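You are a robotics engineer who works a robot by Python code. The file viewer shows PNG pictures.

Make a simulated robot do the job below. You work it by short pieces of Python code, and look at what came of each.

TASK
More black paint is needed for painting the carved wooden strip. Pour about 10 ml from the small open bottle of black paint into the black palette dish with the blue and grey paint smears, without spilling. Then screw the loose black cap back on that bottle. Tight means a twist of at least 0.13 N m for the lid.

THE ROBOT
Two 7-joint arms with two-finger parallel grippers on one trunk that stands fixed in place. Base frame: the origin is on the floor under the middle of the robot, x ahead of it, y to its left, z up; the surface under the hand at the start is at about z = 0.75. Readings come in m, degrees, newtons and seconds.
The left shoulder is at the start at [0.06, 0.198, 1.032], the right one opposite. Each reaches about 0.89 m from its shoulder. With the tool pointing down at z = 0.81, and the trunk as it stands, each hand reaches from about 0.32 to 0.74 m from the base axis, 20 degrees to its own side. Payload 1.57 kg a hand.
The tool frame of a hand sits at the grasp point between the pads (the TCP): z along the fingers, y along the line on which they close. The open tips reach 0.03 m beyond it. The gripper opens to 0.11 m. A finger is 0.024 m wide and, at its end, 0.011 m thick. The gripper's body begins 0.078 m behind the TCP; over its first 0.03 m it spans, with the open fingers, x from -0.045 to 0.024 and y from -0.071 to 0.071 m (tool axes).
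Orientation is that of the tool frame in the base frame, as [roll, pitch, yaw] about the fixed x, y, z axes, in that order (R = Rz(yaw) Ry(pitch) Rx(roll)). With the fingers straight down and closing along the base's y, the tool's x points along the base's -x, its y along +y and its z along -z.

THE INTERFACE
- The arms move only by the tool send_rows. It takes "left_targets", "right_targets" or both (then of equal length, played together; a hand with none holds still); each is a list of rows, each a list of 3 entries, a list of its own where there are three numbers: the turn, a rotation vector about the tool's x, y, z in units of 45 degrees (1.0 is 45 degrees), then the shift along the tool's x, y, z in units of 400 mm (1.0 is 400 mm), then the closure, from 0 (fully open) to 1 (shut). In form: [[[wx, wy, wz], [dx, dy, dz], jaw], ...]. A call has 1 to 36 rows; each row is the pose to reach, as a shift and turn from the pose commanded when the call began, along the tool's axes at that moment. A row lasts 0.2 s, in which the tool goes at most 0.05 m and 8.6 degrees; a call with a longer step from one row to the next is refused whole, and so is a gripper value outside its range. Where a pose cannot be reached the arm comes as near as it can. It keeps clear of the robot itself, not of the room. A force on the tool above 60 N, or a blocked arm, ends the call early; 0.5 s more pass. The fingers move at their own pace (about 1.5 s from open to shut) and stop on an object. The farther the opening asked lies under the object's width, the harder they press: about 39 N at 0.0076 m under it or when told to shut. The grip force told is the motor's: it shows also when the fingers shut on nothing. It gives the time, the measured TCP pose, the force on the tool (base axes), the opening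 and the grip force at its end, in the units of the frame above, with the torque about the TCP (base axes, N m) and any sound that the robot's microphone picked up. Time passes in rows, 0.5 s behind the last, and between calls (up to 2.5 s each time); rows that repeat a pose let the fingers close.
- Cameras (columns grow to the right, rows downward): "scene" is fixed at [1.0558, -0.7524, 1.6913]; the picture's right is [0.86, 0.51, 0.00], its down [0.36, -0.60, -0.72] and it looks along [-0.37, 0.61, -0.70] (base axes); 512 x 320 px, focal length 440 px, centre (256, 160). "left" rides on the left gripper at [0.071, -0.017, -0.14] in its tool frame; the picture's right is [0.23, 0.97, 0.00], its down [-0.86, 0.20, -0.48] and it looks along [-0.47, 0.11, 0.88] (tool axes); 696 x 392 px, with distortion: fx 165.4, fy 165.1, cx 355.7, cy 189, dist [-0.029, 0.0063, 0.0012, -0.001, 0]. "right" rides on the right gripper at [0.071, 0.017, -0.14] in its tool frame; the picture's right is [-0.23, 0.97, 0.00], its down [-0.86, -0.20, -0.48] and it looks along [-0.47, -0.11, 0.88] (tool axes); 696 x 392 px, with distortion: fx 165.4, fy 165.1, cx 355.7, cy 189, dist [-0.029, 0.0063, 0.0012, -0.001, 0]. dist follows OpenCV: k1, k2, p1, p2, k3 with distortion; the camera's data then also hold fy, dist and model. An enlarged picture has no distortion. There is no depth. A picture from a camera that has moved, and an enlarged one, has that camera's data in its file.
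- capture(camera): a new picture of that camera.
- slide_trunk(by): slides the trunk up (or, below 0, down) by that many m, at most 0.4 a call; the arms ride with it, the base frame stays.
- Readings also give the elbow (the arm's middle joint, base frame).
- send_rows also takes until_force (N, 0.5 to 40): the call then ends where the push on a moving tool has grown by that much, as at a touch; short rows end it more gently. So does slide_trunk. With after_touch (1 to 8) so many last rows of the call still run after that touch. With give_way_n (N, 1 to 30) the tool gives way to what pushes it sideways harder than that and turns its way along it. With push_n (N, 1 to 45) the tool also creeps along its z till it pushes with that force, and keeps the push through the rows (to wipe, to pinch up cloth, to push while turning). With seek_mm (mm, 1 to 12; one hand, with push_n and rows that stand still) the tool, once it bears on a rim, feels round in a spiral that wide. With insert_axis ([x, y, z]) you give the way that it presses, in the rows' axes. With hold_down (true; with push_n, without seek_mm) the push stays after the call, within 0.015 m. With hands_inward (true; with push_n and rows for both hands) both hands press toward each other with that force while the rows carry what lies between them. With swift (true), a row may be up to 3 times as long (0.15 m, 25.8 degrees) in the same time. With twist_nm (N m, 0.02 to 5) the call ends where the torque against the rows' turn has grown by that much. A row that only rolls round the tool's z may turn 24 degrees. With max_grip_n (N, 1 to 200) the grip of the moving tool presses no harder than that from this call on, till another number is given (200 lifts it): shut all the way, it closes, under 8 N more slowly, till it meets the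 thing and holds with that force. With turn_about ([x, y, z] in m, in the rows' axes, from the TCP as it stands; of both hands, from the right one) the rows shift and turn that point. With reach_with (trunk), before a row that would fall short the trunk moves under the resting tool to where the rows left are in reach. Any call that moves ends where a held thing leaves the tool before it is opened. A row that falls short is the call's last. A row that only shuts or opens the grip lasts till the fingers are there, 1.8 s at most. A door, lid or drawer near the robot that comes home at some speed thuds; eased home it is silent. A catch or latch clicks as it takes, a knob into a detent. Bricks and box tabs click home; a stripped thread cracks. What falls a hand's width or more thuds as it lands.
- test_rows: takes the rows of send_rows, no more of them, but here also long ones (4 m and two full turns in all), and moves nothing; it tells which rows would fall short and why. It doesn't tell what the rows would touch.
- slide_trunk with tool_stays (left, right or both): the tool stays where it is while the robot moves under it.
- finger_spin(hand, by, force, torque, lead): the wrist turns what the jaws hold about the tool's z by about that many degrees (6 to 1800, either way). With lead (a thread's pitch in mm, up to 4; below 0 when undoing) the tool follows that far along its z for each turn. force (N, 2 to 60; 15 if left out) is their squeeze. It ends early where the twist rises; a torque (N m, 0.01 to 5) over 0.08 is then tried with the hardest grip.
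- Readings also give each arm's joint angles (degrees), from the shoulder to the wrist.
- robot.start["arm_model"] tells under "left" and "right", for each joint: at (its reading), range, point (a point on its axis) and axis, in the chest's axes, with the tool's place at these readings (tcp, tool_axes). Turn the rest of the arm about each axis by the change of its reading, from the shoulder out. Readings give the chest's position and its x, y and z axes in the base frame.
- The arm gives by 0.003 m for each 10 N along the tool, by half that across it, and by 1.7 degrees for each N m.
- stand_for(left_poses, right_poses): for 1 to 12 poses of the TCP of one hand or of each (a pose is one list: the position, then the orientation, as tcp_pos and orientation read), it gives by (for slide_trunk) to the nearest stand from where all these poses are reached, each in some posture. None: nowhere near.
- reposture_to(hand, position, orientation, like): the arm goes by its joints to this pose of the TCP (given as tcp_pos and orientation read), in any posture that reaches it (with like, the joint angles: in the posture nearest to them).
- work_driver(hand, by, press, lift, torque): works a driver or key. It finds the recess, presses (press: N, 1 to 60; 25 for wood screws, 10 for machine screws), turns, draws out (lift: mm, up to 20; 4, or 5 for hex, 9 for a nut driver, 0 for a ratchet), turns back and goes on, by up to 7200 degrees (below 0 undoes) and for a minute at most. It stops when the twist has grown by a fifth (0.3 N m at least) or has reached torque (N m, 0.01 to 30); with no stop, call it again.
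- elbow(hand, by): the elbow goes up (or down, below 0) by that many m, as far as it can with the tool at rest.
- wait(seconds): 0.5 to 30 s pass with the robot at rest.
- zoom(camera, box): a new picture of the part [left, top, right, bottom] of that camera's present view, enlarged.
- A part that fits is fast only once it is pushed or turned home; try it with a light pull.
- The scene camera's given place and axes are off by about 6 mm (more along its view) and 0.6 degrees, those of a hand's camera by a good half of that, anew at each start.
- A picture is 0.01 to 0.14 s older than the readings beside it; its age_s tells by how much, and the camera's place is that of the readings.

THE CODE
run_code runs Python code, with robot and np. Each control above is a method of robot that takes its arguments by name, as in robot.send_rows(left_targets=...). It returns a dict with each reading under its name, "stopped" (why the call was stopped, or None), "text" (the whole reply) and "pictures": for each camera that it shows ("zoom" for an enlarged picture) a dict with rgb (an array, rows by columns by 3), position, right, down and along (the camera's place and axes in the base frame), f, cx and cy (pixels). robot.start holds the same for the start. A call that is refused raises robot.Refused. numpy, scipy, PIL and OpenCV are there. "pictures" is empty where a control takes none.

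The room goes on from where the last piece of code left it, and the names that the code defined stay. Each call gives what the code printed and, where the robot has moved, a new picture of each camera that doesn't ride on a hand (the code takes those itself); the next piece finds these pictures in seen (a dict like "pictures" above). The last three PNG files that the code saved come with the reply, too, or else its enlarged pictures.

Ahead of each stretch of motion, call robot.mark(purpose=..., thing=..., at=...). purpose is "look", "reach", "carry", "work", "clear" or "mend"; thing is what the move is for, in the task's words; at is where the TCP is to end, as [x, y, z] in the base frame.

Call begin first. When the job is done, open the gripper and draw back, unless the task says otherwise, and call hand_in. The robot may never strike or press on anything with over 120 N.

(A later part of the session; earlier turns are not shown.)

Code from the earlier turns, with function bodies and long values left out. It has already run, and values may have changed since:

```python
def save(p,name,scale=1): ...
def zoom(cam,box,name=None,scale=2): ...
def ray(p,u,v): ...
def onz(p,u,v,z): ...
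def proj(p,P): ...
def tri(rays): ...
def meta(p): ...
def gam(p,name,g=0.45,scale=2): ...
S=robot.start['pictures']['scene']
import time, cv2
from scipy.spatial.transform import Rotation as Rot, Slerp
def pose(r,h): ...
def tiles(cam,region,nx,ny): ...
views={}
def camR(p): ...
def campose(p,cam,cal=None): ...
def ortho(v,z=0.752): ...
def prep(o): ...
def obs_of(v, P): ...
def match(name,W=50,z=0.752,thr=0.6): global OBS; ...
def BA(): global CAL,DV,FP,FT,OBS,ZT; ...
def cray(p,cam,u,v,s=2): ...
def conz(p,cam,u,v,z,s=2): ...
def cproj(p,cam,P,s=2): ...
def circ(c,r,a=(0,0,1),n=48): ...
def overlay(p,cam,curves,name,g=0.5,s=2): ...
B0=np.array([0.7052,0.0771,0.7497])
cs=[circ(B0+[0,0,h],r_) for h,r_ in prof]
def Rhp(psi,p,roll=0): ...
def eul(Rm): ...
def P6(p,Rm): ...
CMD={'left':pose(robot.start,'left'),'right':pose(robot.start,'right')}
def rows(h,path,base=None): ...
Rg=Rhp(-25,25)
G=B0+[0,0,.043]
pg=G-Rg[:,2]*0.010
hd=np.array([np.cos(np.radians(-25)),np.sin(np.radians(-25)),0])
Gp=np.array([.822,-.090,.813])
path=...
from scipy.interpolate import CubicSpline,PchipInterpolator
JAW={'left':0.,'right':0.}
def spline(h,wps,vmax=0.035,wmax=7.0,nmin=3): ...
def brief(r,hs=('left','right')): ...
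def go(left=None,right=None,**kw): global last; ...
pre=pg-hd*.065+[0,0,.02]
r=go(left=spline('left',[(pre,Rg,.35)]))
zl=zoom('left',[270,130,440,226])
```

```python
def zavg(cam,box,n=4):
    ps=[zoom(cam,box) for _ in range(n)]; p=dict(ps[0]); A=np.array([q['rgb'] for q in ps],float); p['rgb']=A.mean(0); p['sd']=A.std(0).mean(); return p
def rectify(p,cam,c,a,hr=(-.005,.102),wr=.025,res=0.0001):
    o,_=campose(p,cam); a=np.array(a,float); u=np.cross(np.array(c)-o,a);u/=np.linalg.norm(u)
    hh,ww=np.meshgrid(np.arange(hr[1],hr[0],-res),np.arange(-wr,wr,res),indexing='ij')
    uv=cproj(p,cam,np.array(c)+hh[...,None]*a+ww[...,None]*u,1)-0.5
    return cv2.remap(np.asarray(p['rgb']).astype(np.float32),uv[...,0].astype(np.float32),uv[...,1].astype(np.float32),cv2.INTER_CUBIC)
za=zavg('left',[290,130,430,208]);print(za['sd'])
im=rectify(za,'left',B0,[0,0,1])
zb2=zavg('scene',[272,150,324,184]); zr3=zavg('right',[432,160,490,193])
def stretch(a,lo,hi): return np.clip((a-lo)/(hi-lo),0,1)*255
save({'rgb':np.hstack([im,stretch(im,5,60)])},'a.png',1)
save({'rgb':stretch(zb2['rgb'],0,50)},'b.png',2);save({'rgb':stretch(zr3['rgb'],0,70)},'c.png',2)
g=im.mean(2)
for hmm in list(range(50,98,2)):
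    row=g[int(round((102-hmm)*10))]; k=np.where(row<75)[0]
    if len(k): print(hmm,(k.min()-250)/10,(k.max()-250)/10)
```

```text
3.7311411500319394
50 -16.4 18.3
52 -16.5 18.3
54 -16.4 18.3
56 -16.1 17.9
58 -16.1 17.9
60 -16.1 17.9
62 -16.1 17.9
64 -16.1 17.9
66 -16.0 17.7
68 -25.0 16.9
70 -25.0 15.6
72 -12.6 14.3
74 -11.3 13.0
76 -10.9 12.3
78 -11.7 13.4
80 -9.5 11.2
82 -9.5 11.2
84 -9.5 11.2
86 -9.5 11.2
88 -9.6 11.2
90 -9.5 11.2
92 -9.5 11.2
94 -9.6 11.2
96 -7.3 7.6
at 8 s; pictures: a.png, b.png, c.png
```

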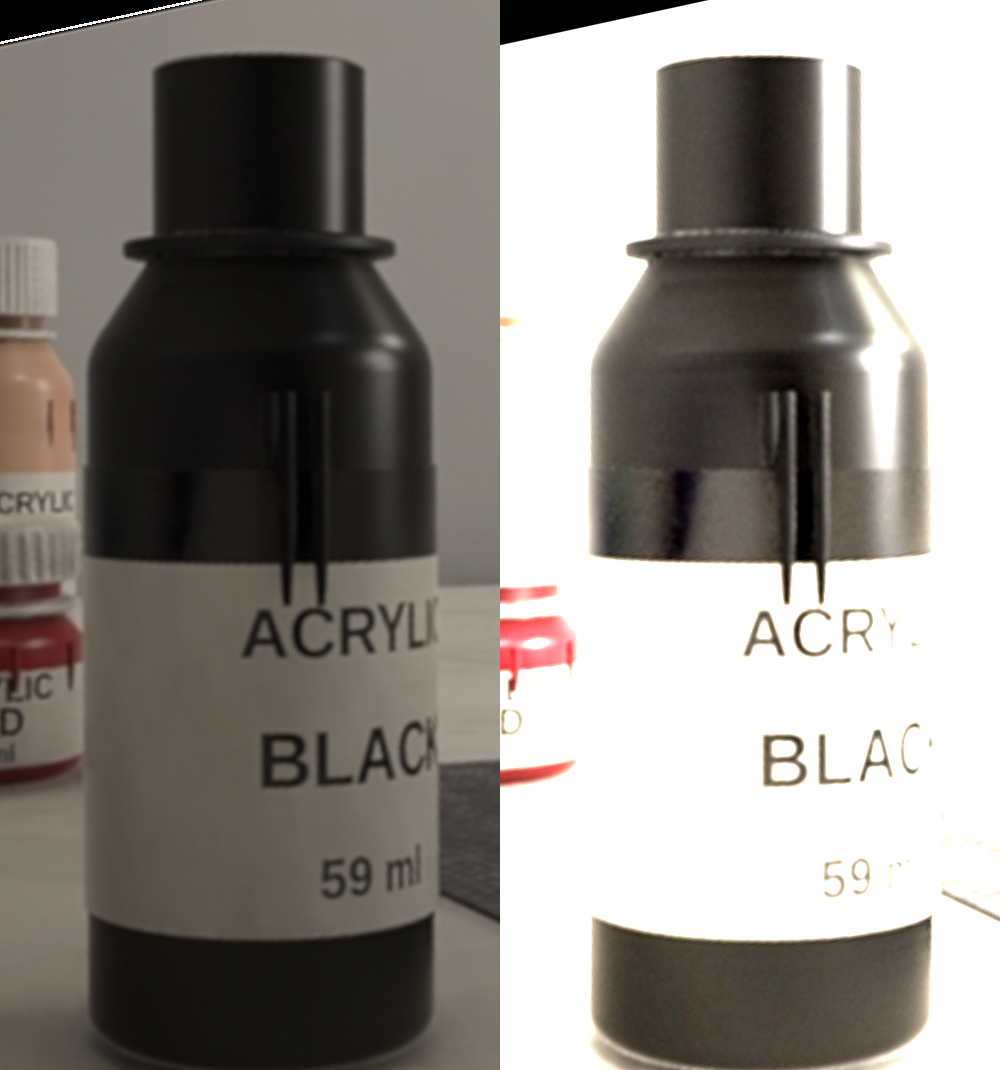

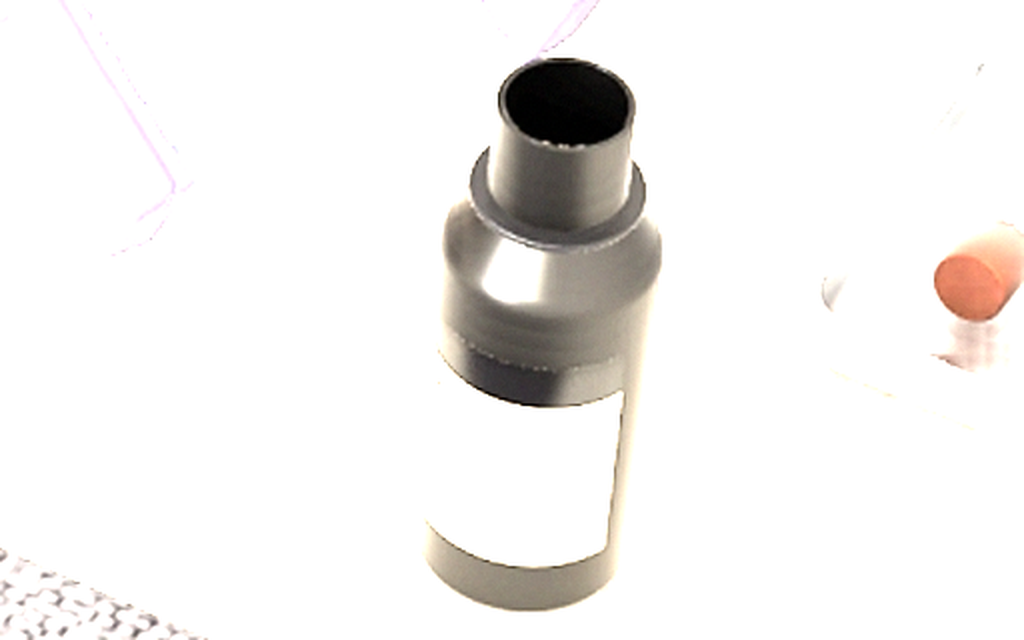

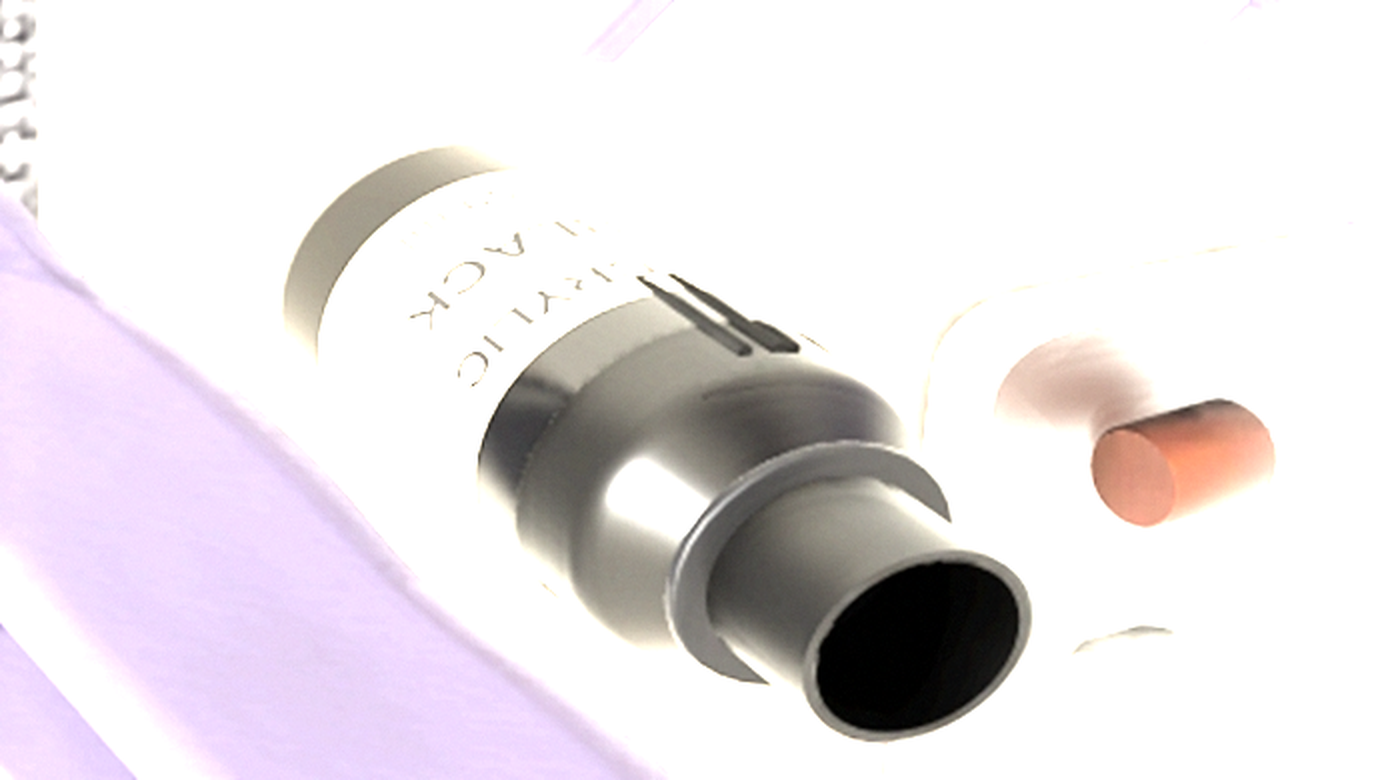

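```python
pg=G-Rg[:,2]*0.010-Rg[:,1]*0.0007
path=spline('left',[(pg,Rg,.52)],vmax=0.02)
r=go(left=path+[(pg,Rg,1.0)],max_grip_n=20)
rg=r
zl=zoom('left',[270,130,440,226]); zs=zoom('scene',[262,140,334,185]); zr4=zoom('right',[420,152,510,203])
prof=[(0.002,.017),(0.066,.017),(0.0775,.0134),(0.0958,.0104)]
cs=[circ(B0+[0,0,h],r_) for h,r_ in prof]
overlay(zl,'left',cs,'a.png');overlay(zs,'scene',cs,'b.png');overlay(zr4,'right',cs,'c.png')
```

```text
left err mm [-0.8  0.6  1.4] deg [-0.15  0.07 -0.16]
t 11.4 stopped None
left {'tcp_pos': [0.6959, 0.0809, 0.7983], 'orientation': [-179.6, 65.0, 155.2], 'wrist_force': [-0.3, -0.2, -0.2], 'wrist_torque': [-0.03, 0.03, 0.01], 'finger_gap': 0.0329, 'grasp_force': 17.8, 'joint angles': [9.0, 52.4, 7.2, 103.7, -24.6, -33.7, -15.9], 'elbow': [0.3214, 0.2858, 1.1706]}
left joints allow a turn about the tool's z of [260.0, -330.0]
chest position [0.0029, 0.0005, 1.0325]
at 11 s; pictures: scene, a.png, b.png, c.png
```

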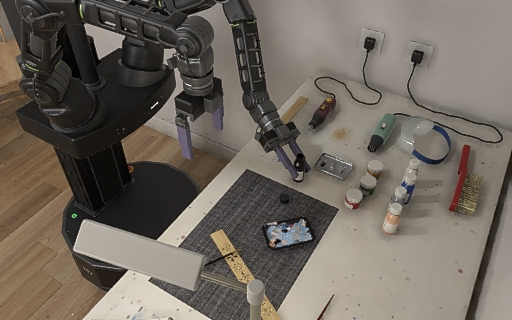

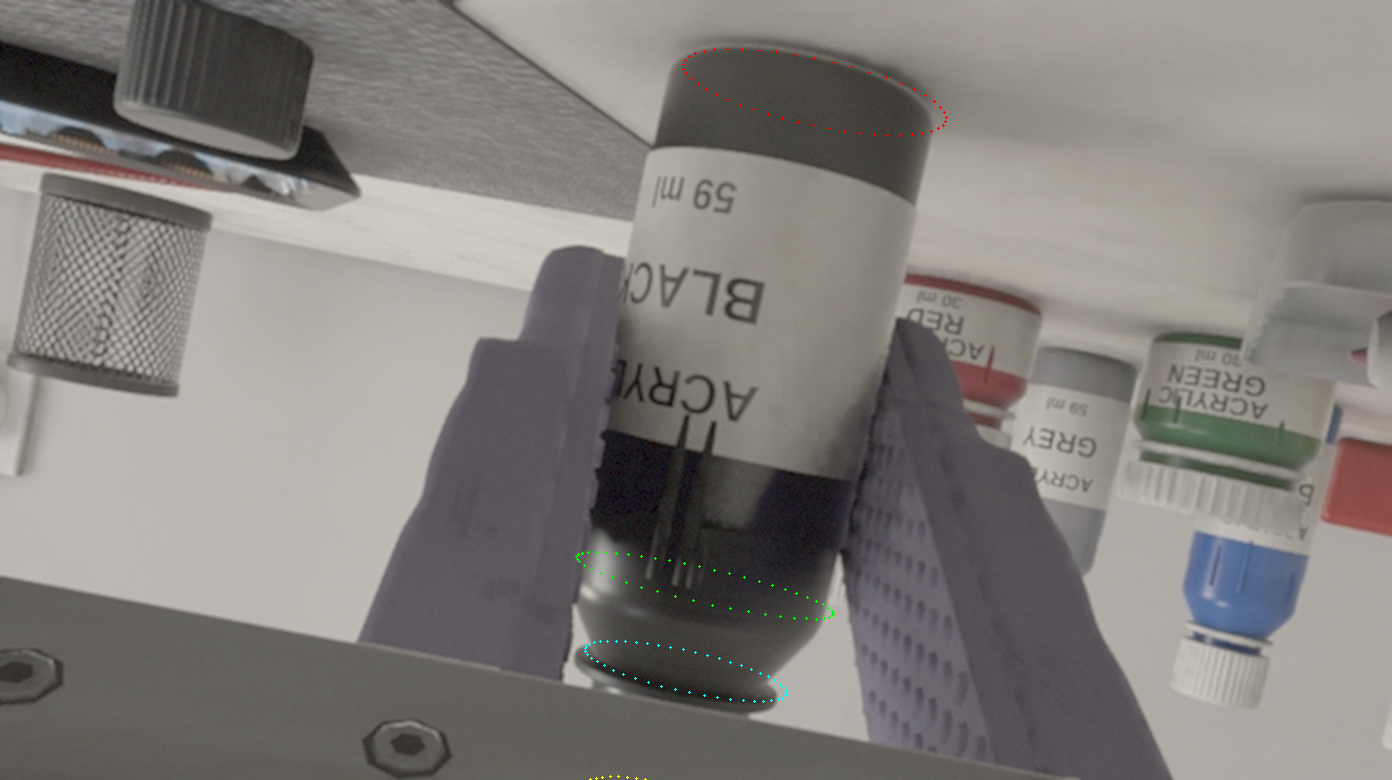

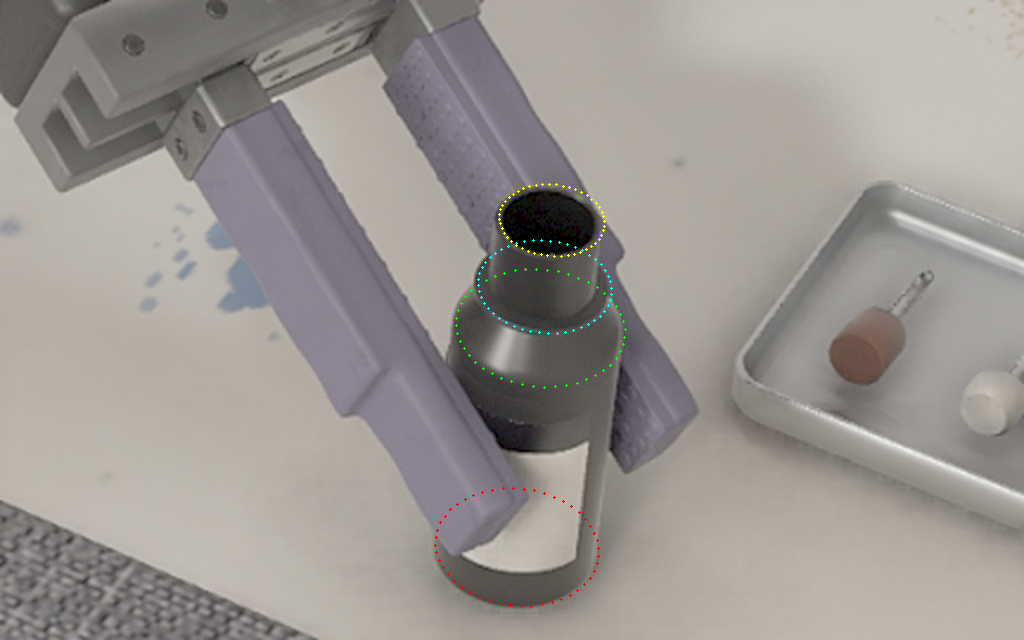

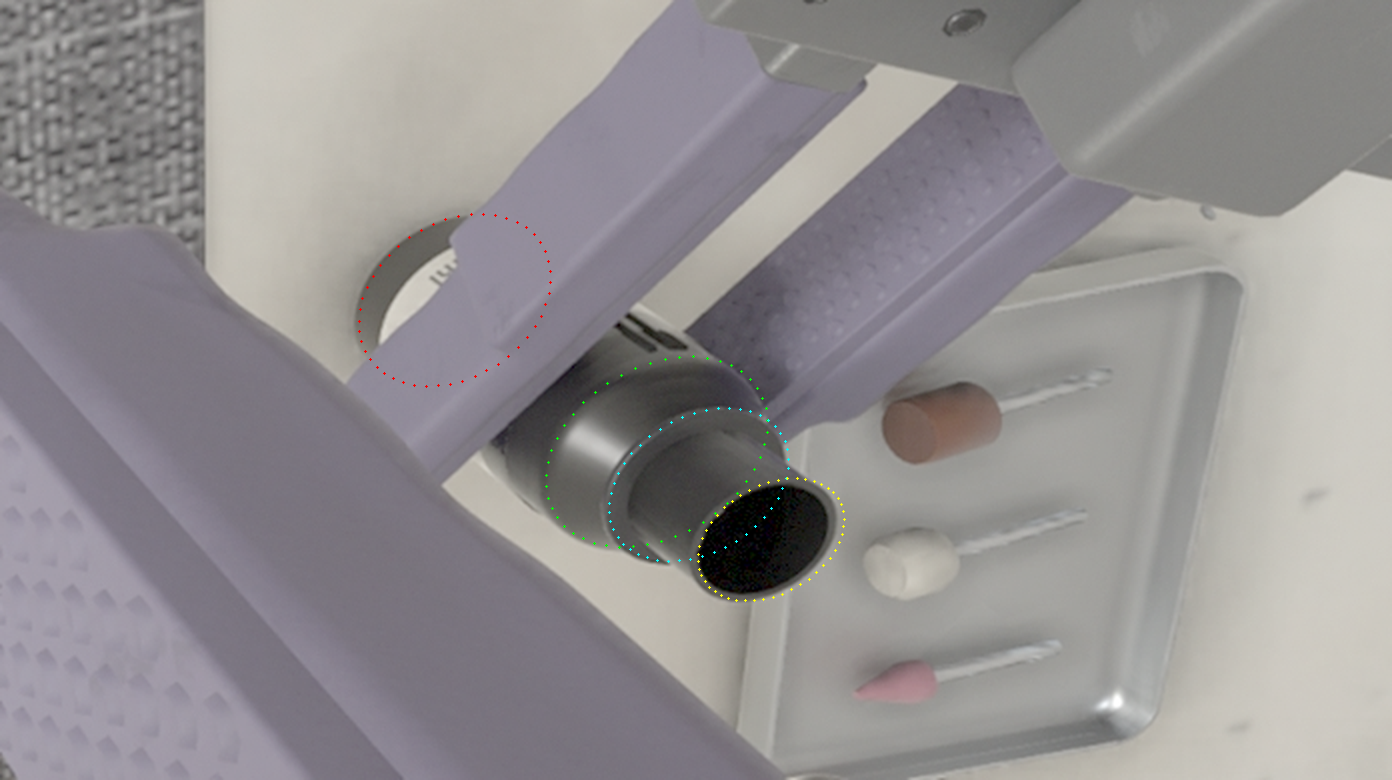

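```python
pm,Rm=pose(rg,'left'); Bg=B0+[-.0003,-.0008,0]
bT=Rm.T@(Bg-pm); aT=Rm.T@np.array([0,0,1.]); aT[1]=0; aT/=np.linalg.norm(aT); print(bT,aT)
HB=0.0957
def Vret(th,wall=1.1,floor=2.,cyl=False):
    h=np.arange(floor,95.7,0.1)+.05
    r_=np.interp(h,[0,66,68,74,77,96],[17,17,16,12.1,10.4,10.4])-wall
    rl=10.4-wall
    if cyl: r_=np.full_like(h,17-wall)
    t=np.radians(th); s=rl-(95.7-h)*np.cos(t)/np.sin(t)   # liquid where x>s
    c=np.clip(s/r_,-1,1); return (r_**2*(np.arccos(c)-c*np.sqrt(1-c*c))).sum()*.1/1000
for th in [1,20,30,40,50,55,60,64,66,68,70,72,74,76,78,80,82,84,86,88,90,92,95,100]: print(th,round(Vret(th),1),round(Vret(th,2,3),1),round(Vret(th,cyl=True),1))
```

```text
[ 0.03977834 -0.00019341  0.02969456] [-0.90631173  0.         -0.4226098 ]
1 61.5 53.5 74.3
20 60.6 52.9 71.6
30 60.1 52.5 70.0
40 59.4 52.0 68.0
50 58.4 51.3 65.2
55 57.2 50.6 63.4
60 55.4 49.2 61.1
64 53.3 47.6 58.6
66 52.0 46.5 57.1
68 50.4 45.2 55.3
70 48.5 43.7 53.2
72 46.1 41.8 50.7
74 43.1 39.4 47.5
76 39.3 36.3 43.6
78 34.9 32.5 39.0
80 30.3 28.3 34.3
82 25.6 24.0 29.4
84 20.9 19.7 24.6
86 16.4 15.5 19.8
88 12.1 11.5 15.3
90 8.1 7.8 11.2
92 4.7 4.5 7.5
95 1.3 1.2 3.7
100 0.1 0.1 1.8
at 11 s; pictures: none, as the robot has not moved
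```

```python
LIP=np.array([.783,-.119])
def bottle(p,Rm):
    a=Rm@aT; b=p+Rm@bT; m=b+a*HB; dn=-(np.array([0,0,1.])-a*a[2]); dn/=max(np.linalg.norm(dn),1e-9)
    return dict(a=a,base=b,mouth=m,lip=m+dn*.0095,tilt=np.degrees(np.arccos(a[2])))
def pourpose(th):
    s2=np.sin(np.radians(25))**2; ph=np.degrees(np.arccos((np.cos(np.radians(th))-s2)/(1-s2)))
    Rm=Rhp(-25,25,ph); l=bottle(np.zeros(3),Rm)['lip']
    return np.array([LIP[0]-l[0],LIP[1]-l[1],np.interp(th,[35,60,75,90],[.838,.822,.816,.814])]),Rm
def lowest(p,Rm):
    b=bottle(p,Rm)
    pts={'bottle':circ(b['base'],.017,b['a']),'tips':np.array([p+Rm@[x,y,z] for x in(-.012,.012) for y,z in((.028,.03),(-.028,.03),(.035,0),(-.035,0))]),
     'body':np.array([p+Rm@[x,y,-.078] for x in(-.045,.024) for y in(-.071,.071)]),'cam':np.array([p+Rm@[.1,y,-.15] for y in(-.04,0)])}
    return {k:v[v[:,2].argmin()].round(3).tolist() for k,v in pts.items()}
for th in (35,50,60,70,80,90):
    pp=pourpose(th);print(th,pp[0].round(3),bottle(*pp)['lip'].round(3),lowest(*pp))
dish0S=zavg('scene',[252,205,326,255],3); dish0R=zavg('right',[352,184,418,222],3)
p35,R35=pourpose(35)
path=spline('left',[(pg+[0.003,-0.003,.04],Rg,1),((pg+p35)/2*[1,1,0]+[0,0,.858],Rhp(-25,25,8),1),(p35,R35,1)],vmax=0.025,wmax=5)
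print(len(path),robot.test_rows(left_targets=rows('left',path+[pourpose(t)+(1,) for t in (50,65,80,95)]))['text'])
```

```text
35 [ 0.795 -0.083  0.838] [ 0.783 -0.119  0.87 ] {'bottle': [0.81, -0.078, 0.787], 'tips': [0.803, -0.103, 0.801], 'body': [0.689, -0.079, 0.814], 'cam': [0.645, 0.021, 0.808]}
50 [ 0.802 -0.078  0.828] [ 0.783 -0.119  0.85 ] {'bottle': [0.824, -0.064, 0.782], 'tips': [0.813, -0.09, 0.789], 'body': [0.702, -0.054, 0.796], 'cam': [0.67, 0.049, 0.811]}
60 [ 0.806 -0.077  0.822] [ 0.783 -0.119  0.835] {'bottle': [0.835, -0.059, 0.78], 'tips': [0.819, -0.083, 0.782], 'body': [0.711, -0.039, 0.787], 'cam': [0.686, 0.063, 0.817]}
70 [ 0.81  -0.077  0.818] [ 0.783 -0.119  0.822] {'bottle': [0.843, -0.055, 0.782], 'tips': [0.826, -0.078, 0.778], 'body': [0.721, -0.026, 0.784], 'cam': [0.702, 0.072, 0.828]}
80 [ 0.813 -0.08   0.815] [ 0.783 -0.119  0.81 ] {'bottle': [0.851, -0.056, 0.786], 'tips': [0.822, -0.097, 0.777], 'body': [0.703, -0.077, 0.784], 'cam': [0.717, 0.076, 0.843]}
90 [ 0.815 -0.083  0.814] [ 0.783 -0.119  0.8  ] {'bottle': [0.859, -0.061, 0.792], 'tips': [0.826, -0.095, 0.774], 'body': [0.709, -0.065, 0.775], 'cam': [0.73, 0.073, 0.862]}
14 every row is in reach
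at 11 s; pictures: scene, 093_zoom.png, 094_zoom.png, 095_zoom.png
```

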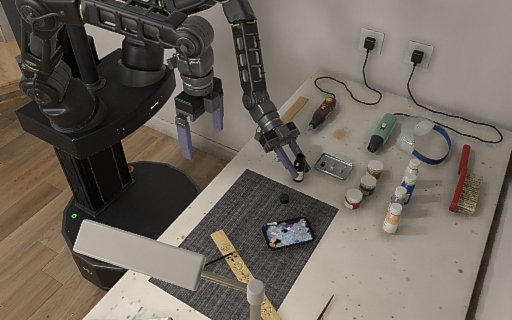

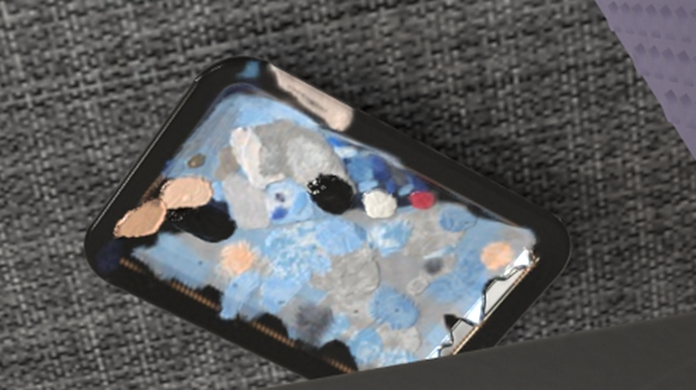

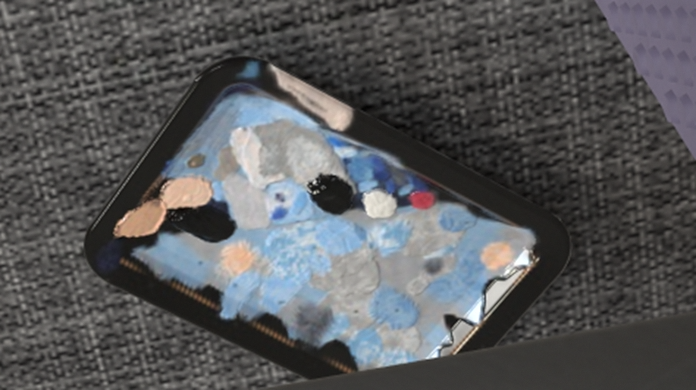

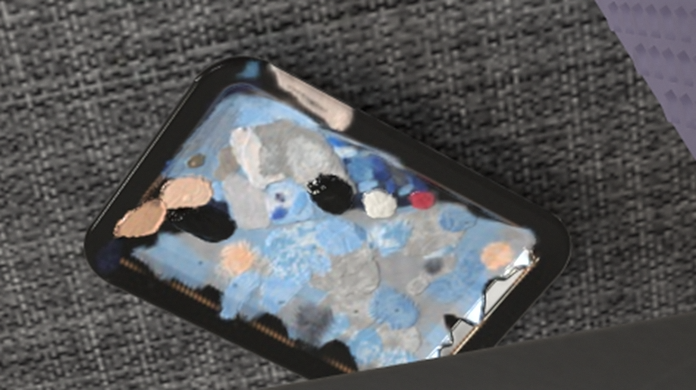

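```python
def pourpose(th):
    s2=np.sin(np.radians(25))**2; ph=np.degrees(np.arccos((np.cos(np.radians(th))-s2)/(1-s2)))
    Rm=Rhp(-25,25,ph); l=bottle(np.zeros(3),Rm)['lip']
    return np.array([LIP[0]-l[0],LIP[1]-l[1],np.interp(th,[35,60,75,90],[.838,.823,.818,.818])]),Rm
robot.mark(purpose="carry",thing="small open bottle of black paint",at=p35.tolist())
r=go(left=path)
def look(r,ov=False):
    b=bottle(*pose(r,'left')); print('tilt',round(b['tilt'],2),'lip',b['lip'].round(4))
    c=[circ(b['base']+b['a']*h,r_,b['a']) for h,r_ in prof] if ov else []
    s=zoom('scene',[248,180,368,255]); q=zoom('right',[345,180,435,230])
    overlay(s,'scene',c,'a.png',g=.7);overlay(q,'right',c,'b.png',g=.7); return s,q
look(r,True)
t0=time.time();W0=[]
for i in range(2):
    w=robot.wait(seconds=30);W0.append(w['left_mean force']);print(w['left_mean force'],w['right_mean force'],w['left_wrist_torque'],time.time()-t0)
```

```text
left err mm [-1.7 -0.6  1.3] deg [ 0.07 -0.06 -0.21]
t 14.6 stopped None
left {'tcp_pos': [0.7929, -0.0839, 0.8393], 'orientation': [126.6, 44.9, 92.5], 'wrist_force': [1.2, -0.7, -0.9], 'wrist_torque': [0.02, 0.03, 0.01], 'finger_gap': 0.0329, 'grasp_force': 17.5, 'joint angles': [-22.8, 69.7, -12.2, 69.1, -10.0, -16.6, -39.2], 'elbow': [0.339, 0.1195, 1.1383]}
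left joints allow a turn about the tool's z of [240.0, -360.0]
chest position [0.0024, -0.0012, 1.0324]
tilt 35.09 lip [ 0.7811 -0.1196  0.8714]
[0.01, 0.02, -0.63] [0.02, 0.01, -0.03] [0.03, 0.03, 0.01] 35.134413719177246
[-0.04, -0.03, -0.65] [0.03, 0.02, -0.02] [0.01, 0.04, 0.0] 65.76508927345276
at 76 s; pictures: scene, a.png, b.png
```

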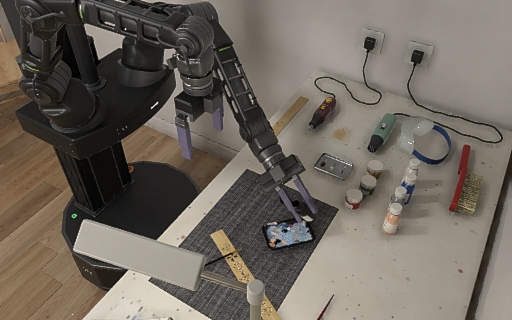

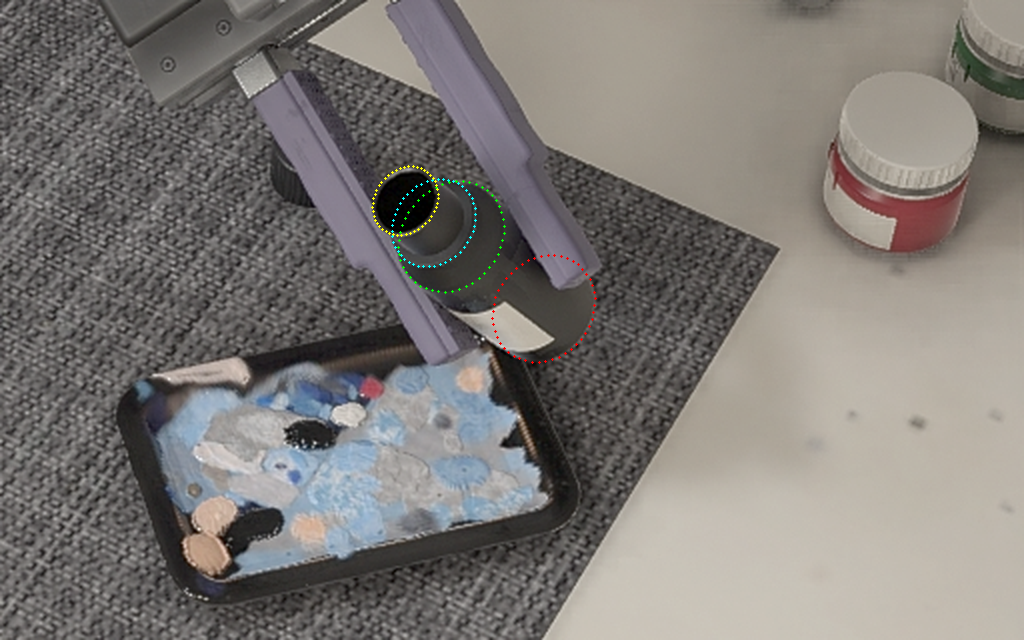

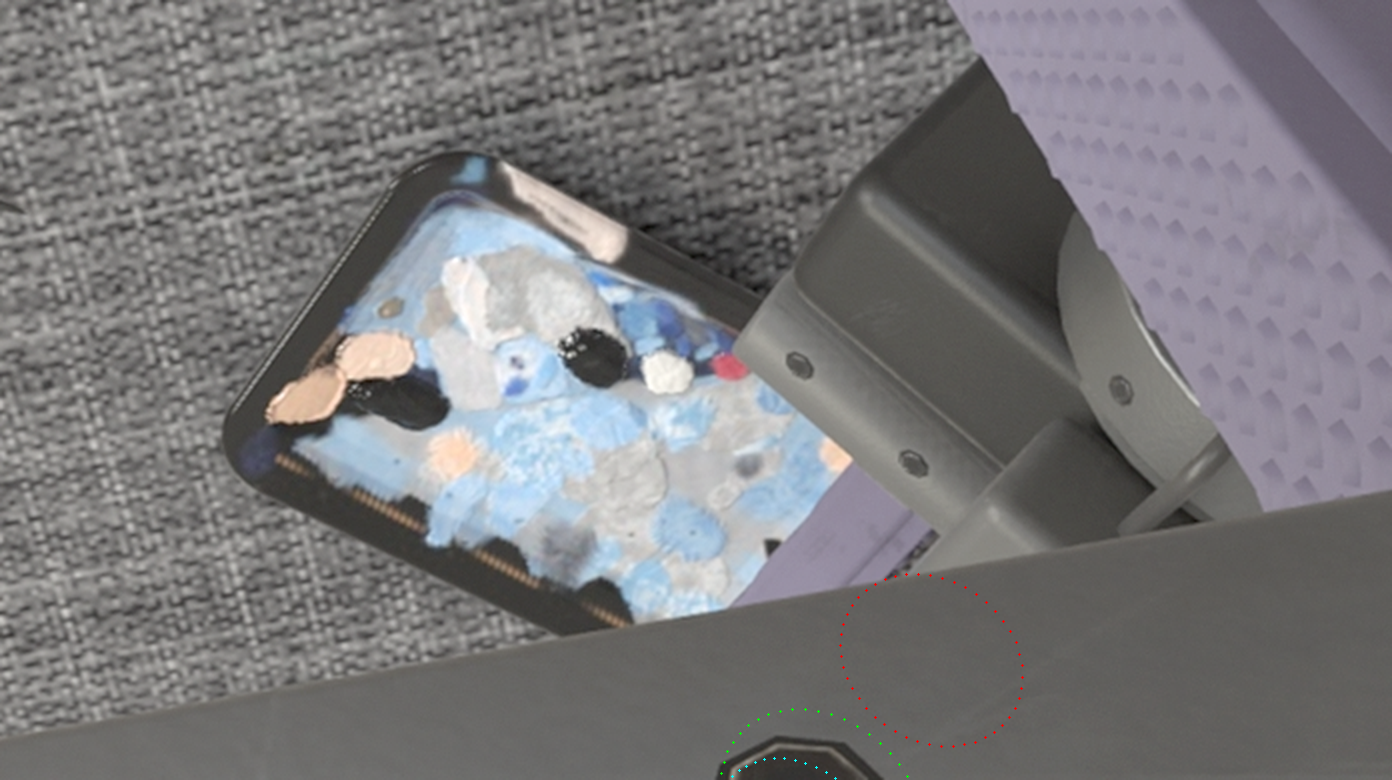

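```python
TH=35
def tilt(th,rate=3.0,hold=0):
    global TH
    n=max(1,int(np.ceil(abs(th-TH)/rate))); ts=list(np.linspace(TH,th,n+1)[1:])+[th]*hold
    r=go(left=[pourpose(t)+(1,) for t in ts]); TH=th; return r
def look(r,n=1):
    b=bottle(*pose(r,'left')); print('tilt',round(b['tilt'],2),'lip',b['lip'].round(4))
    s=zavg('scene',[250,198,340,254],n); q=zavg('right',[352,184,422,224],n)
    overlay(s,'scene',[],'a.png',g=.55);overlay(q,'right',[],'b.png',g=.7,s=1); return s,q
robot.mark(purpose="work",thing="pour black paint into the black palette dish",at=pourpose(78)[0].tolist())
r=tilt(60)
w=robot.wait(seconds=30);W0.append(w['left_mean force']);print(w['left_mean force'])
s60,q60=look(w,3)
```

```text
left err mm [-0.2 -1.   1.7] deg [-0.31 -0.28 -0.15]
t 78.5 stopped None
left {'tcp_pos': [0.806, -0.078, 0.8247], 'orientation': [116.5, 21.0, 74.9], 'wrist_force': [-0.9, -0.1, -1.1], 'wrist_torque': [0.01, 0.0, 0.02], 'finger_gap': 0.0329, 'grasp_force': 17.8, 'joint angles': [-25.3, 74.0, -19.9, 65.0, -20.8, -17.7, -49.7], 'elbow': [0.3385, 0.1045, 1.1226]}
left joints allow a turn about the tool's z of [210.0, -360.0]
chest position [0.0023, -0.0012, 1.0324]
[0.01, 0.01, -0.59]
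tilt 59.95 lip [ 0.7825 -0.1197  0.8375]
at 110 s; pictures: scene, a.png, b.png
```

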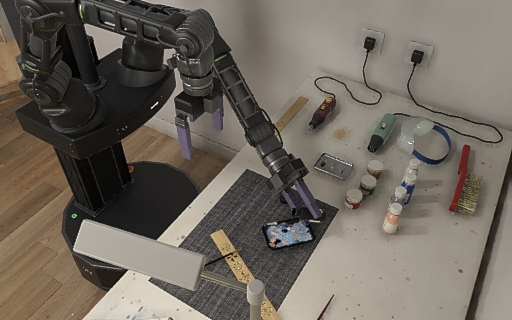

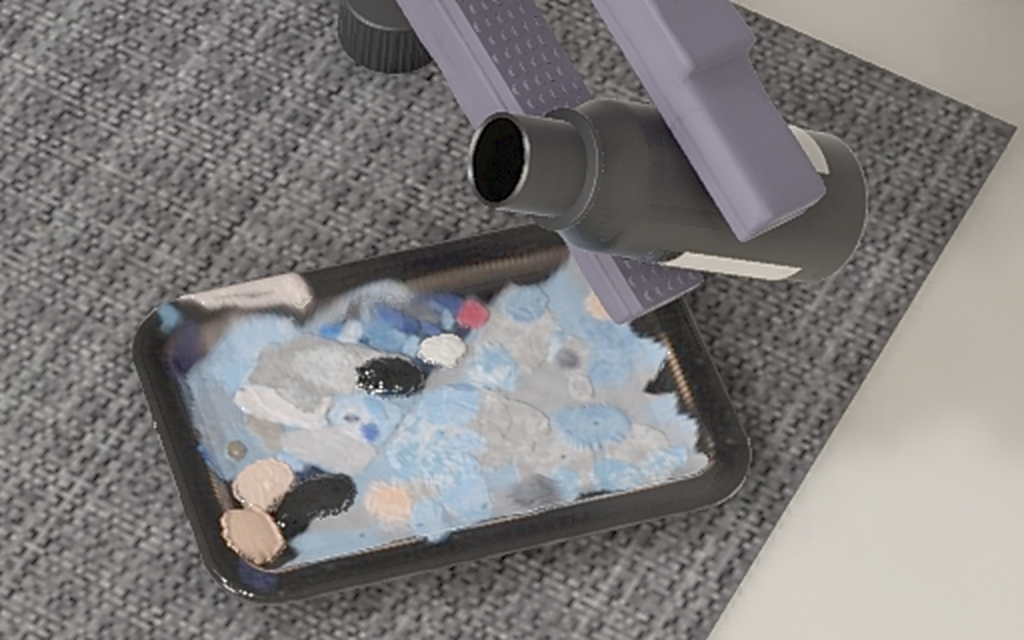

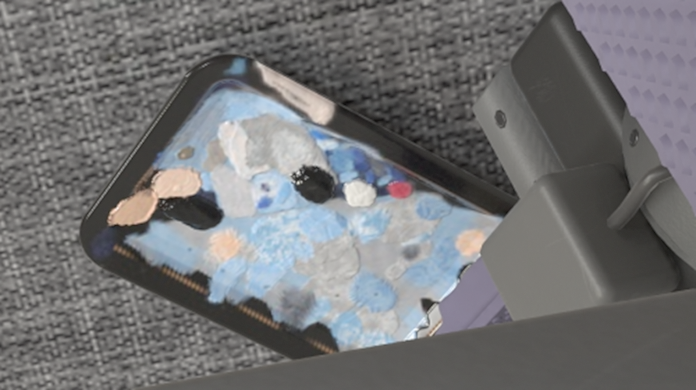

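```python
for i in range(2):
    w=robot.wait(seconds=30);W0.append(w['left_mean force']);print(w['left_mean force'])
def neck(r,n=4):
    m=bottle(*pose(r,'left'))['mouth']; u,v=cproj(S,'scene',m,1)
    p=zavg('scene',[int(u-20),int(v-10),int(u+20),int(v+15)],n); return p
n60=neck(w)
r=tilt(65,2.5)
n65=neck(r);s,q=look(r)
save({'rgb':np.hstack([stretch(n60['rgb'],0,50),stretch(n65['rgb'],0,50)])},'c.png',1.4)
```

```text
[0.02, -0.01, -0.56]
[0.01, 0.04, -0.57]
left err mm [-0.9  1.2  3.8] deg [-0.15  0.12 -0.21]
t 173.4 stopped None
left {'tcp_pos': [0.8073, -0.0758, 0.8251], 'orientation': [116.1, 15.8, 72.3], 'wrist_force': [0.7, -0.5, -0.6], 'wrist_torque': [0.03, -0.02, -0.01], 'finger_gap': 0.0329, 'grasp_force': 17.3, 'joint angles': [-25.7, 74.8, -21.3, 63.8, -23.3, -17.3, -51.7], 'elbow': [0.3438, 0.1023, 1.12]}
left joints allow a turn about the tool's z of [210.0, -360.0]
chest position [0.0024, -0.0012, 1.0324]
tilt 64.81 lip [ 0.7819 -0.1177  0.8337]
at 174 s; pictures: scene, a.png, b.png, c.png
```

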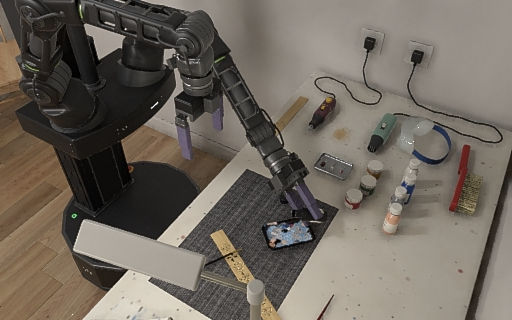

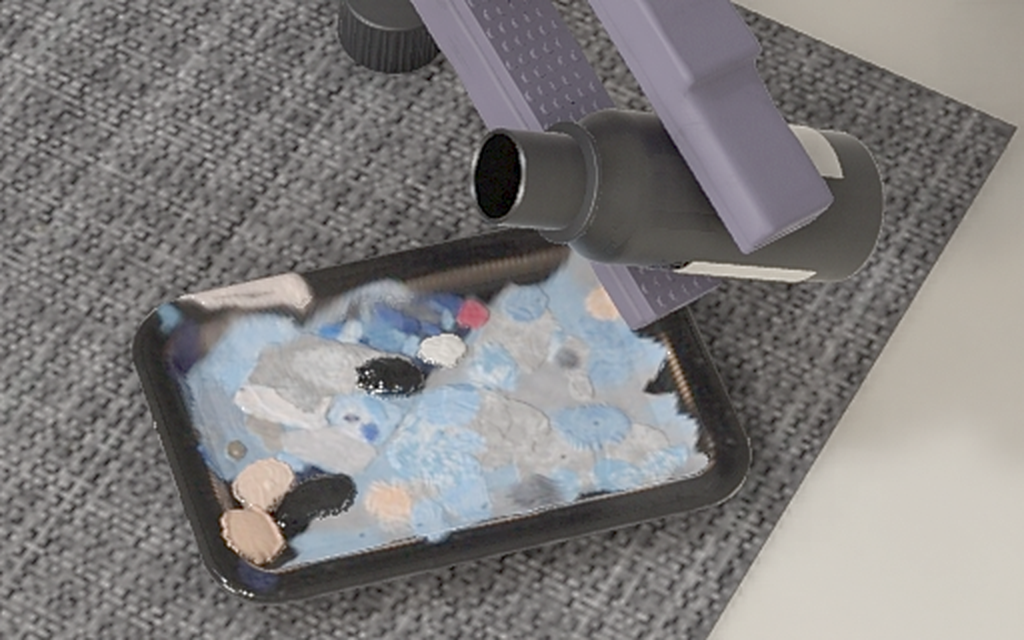

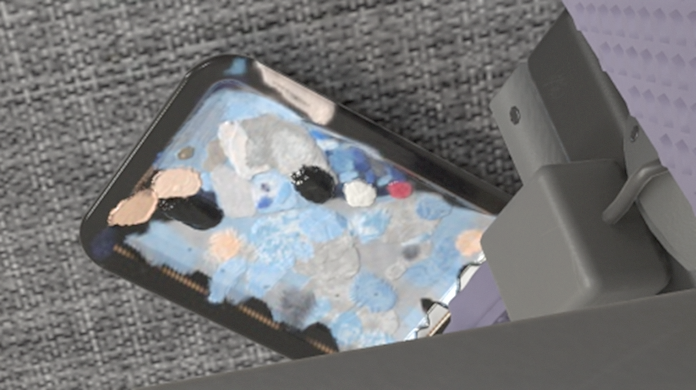

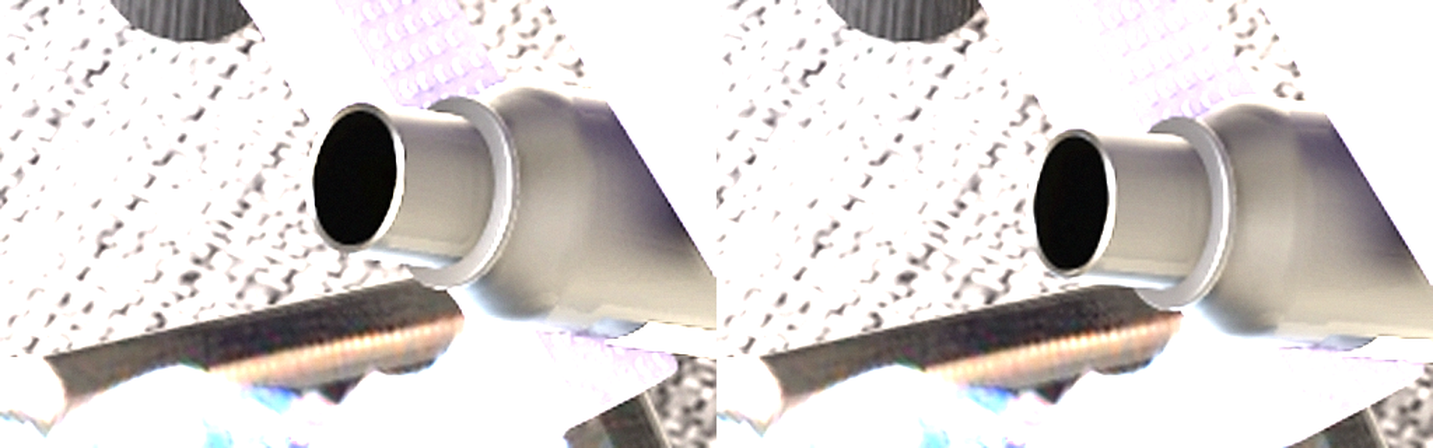

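```python
def dark(s):
    g=np.asarray(s['rgb']).mean(2); g0=s60['rgb'].mean(2)
    roi=(slice(175,245),slice(200,300)); k=np.median(g[roi])/np.median(g0[roi])
    return int(((g[roi]<45)&(g0[roi]>80)).sum())
LOG=[]
s=zoom('scene',[250,198,340,254]);print(dark(s))
for th in (67.5,69.5,71,72.5,74,75.5):
    if dark(s)>8: break
    r=tilt(th); w=robot.wait(seconds=1.5); s=zoom('scene',[250,198,340,254])
    LOG.append((w['t'],bottle(*pose(w,'left'))['tilt'],dark(s)));print(LOG[-1])
s,q=look(w);nn=neck(w);save({'rgb':stretch(nn['rgb'],0,50)},'c.png',1.4)
```

```text
0
left err mm [-1.1 -1.9  1.7] deg [0.17 0.14 0.07]
t 177.3 stopped None
left {'tcp_pos': [0.8081, -0.079, 0.8222], 'orientation': [115.9, 12.9, 71.3], 'wrist_force': [0.4, 0.0, -1.1], 'wrist_torque': [0.02, 0.02, 0.02], 'finger_gap': 0.0329, 'grasp_force': 17.2, 'joint angles': [-26.8, 75.5, -23.1, 63.2, -22.9, -17.1, -53.2], 'elbow': [0.3408, 0.0965, 1.1222]}
left joints allow a turn about the tool's z of [210.0, -360.0]
chest position [0.0024, -0.0013, 1.0324]
(178.8, np.float64(67.52551845733795), 0)
left err mm [-1.7 -1.8  2. ] deg [-0.05  0.13  0.12]
t 179.7 stopped None
left {'tcp_pos': [0.8082, -0.0791, 0.8218], 'orientation': [115.6, 11.0, 70.3], 'wrist_force': [-0.9, -0.3, -0.8], 'wrist_torque': [-0.01, 0.0, 0.04], 'finger_gap': 0.0329, 'grasp_force': 17.2, 'joint angles': [-27.0, 75.7, -23.5, 63.1, -23.9, -17.1, -53.9], 'elbow': [0.3421, 0.0944, 1.1209]}
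left joints allow a turn about the tool's z of [200.0, -360.0]
chest position [0.0024, -0.0012, 1.0324]
(181.2, np.float64(69.37921722647887), 0)
left err mm [-1.2  0.   2.6] deg [-0.21 -0.09 -0.27]
t 181.9 stopped None
left {'tcp_pos': [0.8092, -0.0775, 0.8219], 'orientation': [115.2, 9.5, 69.1], 'wrist_force': [-0.5, 0.2, -0.4], 'wrist_torque': [0.04, 0.0, 0.01], 'finger_gap': 0.0329, 'grasp_force': 17.6, 'joint angles': [-26.9, 75.9, -23.9, 63.0, -24.8, -17.8, -54.6], 'elbow': [0.3395, 0.0942, 1.1148]}
left joints allow a turn about the tool's z of [200.0, -360.0]
chest position [0.0024, -0.0012, 1.0324]
(183.5, np.float64(70.90985654504502), 0)
left err mm [-1.7  0.6  1.7] deg [ 0.12 -0.09  0.07]
t 184.3 stopped None
left {'tcp_pos': [0.8092, -0.0772, 0.8205], 'orientation': [115.2, 7.6, 68.7], 'wrist_force': [0.2, 1.0, -0.9], 'wrist_torque': [0.04, 0.0, 0.02], 'finger_gap': 0.0329, 'grasp_force': 16.7, 'joint angles': [-27.6, 76.4, -25.0, 62.6, -24.5, -17.6, -55.4], 'elbow': [0.3392, 0.0906, 1.1168]}
left joints allow a turn about the tool's z of [200.0, -360.0]
chest position [0.0023, -0.0013, 1.0324]
(185.8, np.float64(72.59718728879763), 0)
left err mm [-1.4 -0.2  2.9] deg [ 0.11 -0.11 -0.07]
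t 186.7 stopped None
left {'tcp_pos': [0.81, -0.0782, 0.8212], 'orientation': [115.1, 6.0, 67.8], 'wrist_force': [0.2, 0.1, -1.2], 'wrist_torque': [0.04, 0.02, 0.0], 'finger_gap': 0.0329, 'grasp_force': 17.5, 'joint angles': [-27.7, 76.6, -25.4, 62.4, -25.4, -17.7, -56.1], 'elbow': [0.3382, 0.0888, 1.1136]}
left joints allow a turn about the tool's z of [200.0, -360.0]
chest position [0.0024, -0.0013, 1.0324]
(188.2, np.float64(74.02439479975146), 0)
left err mm [-2.   0.5  2.2] deg [ 0.12  0.18 -0.14]
t 189.0 stopped None
left {'tcp_pos': [0.8098, -0.0779, 0.8202], 'orientation': [115.3, 4.5, 67.0], 'wrist_force': [-0.1, 0.4, 0.4], 'wrist_torque': [-0.01, 0.01, 0.0], 'finger_gap': 0.0329, 'grasp_force': 17.9, 'joint angles': [-28.0, 76.8, -25.9, 62.3, -25.9, -17.7, -56.7], 'elbow': [0.339, 0.0895, 1.1126]}
left joints allow a turn about the tool's z of [200.0, -360.0]
chest position [0.0024, -0.0013, 1.0324]
(190.6, np.float64(75.45399572829461), 0)
tilt 75.45 lip [ 0.7809 -0.1187  0.8192]
at 192 s; pictures: scene, a.png, b.png, c.png
```

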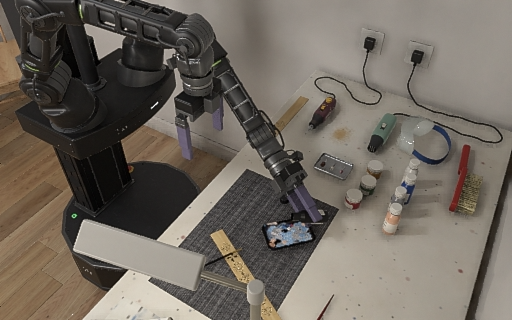

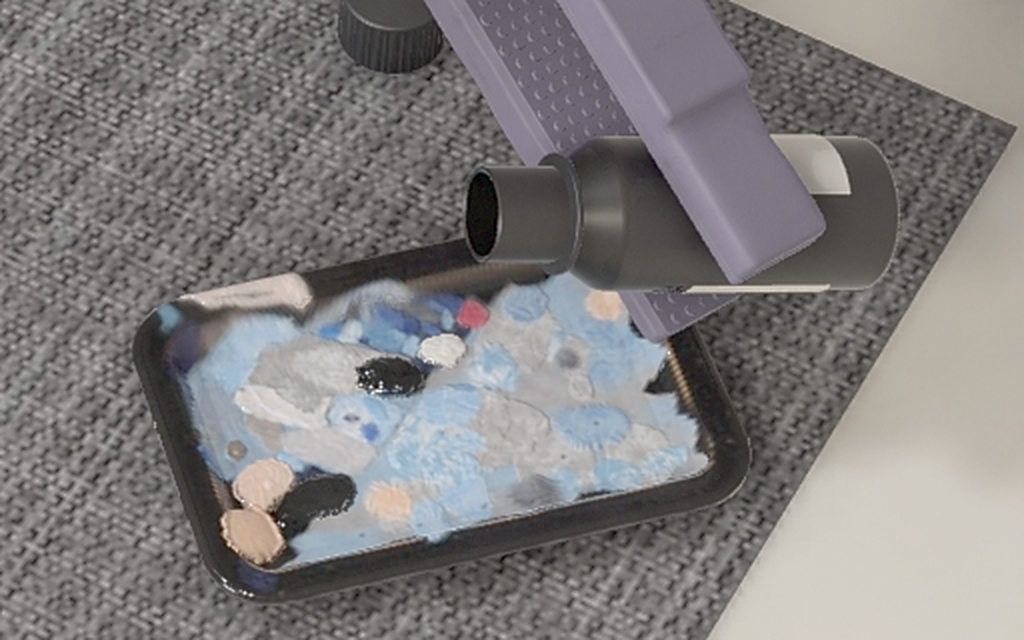

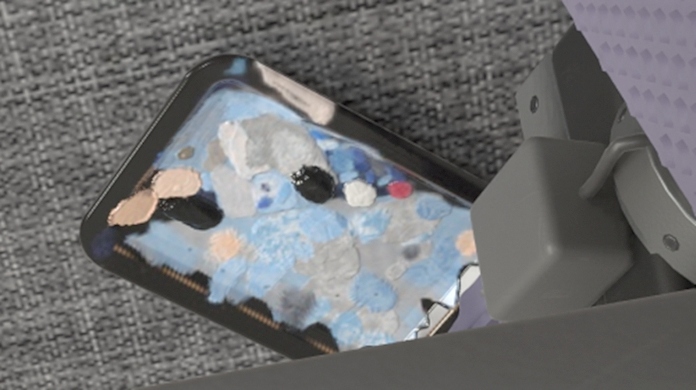

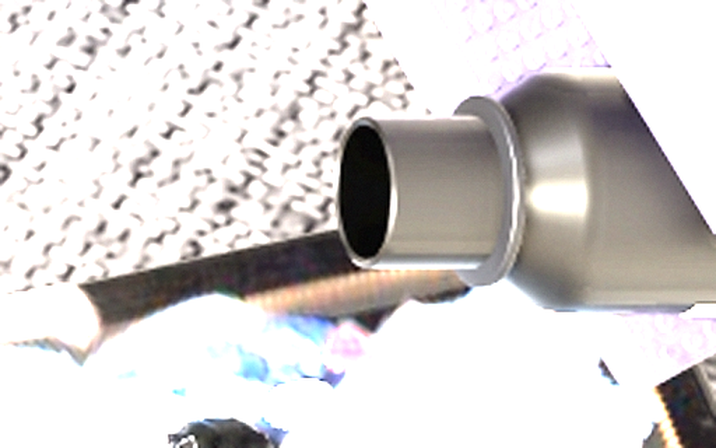

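```python
W1=[]
for i in range(2):
    w=robot.wait(seconds=30);W1.append(w['left_mean force']);print(w['left_mean force'],w['right_mean force'])
s,q=look(w,3)
zl=zoom('left',[200,110,460,256],'c.png')
```

```text
[-0.04, 0.01, -0.61] [-0.05, -0.01, 0.01]
[-0.01, -0.02, -0.58] [0.04, 0.05, 0.03]
tilt 75.45 lip [ 0.7809 -0.1187  0.8191]
at 256 s; pictures: scene, a.png, b.png, c.png
```

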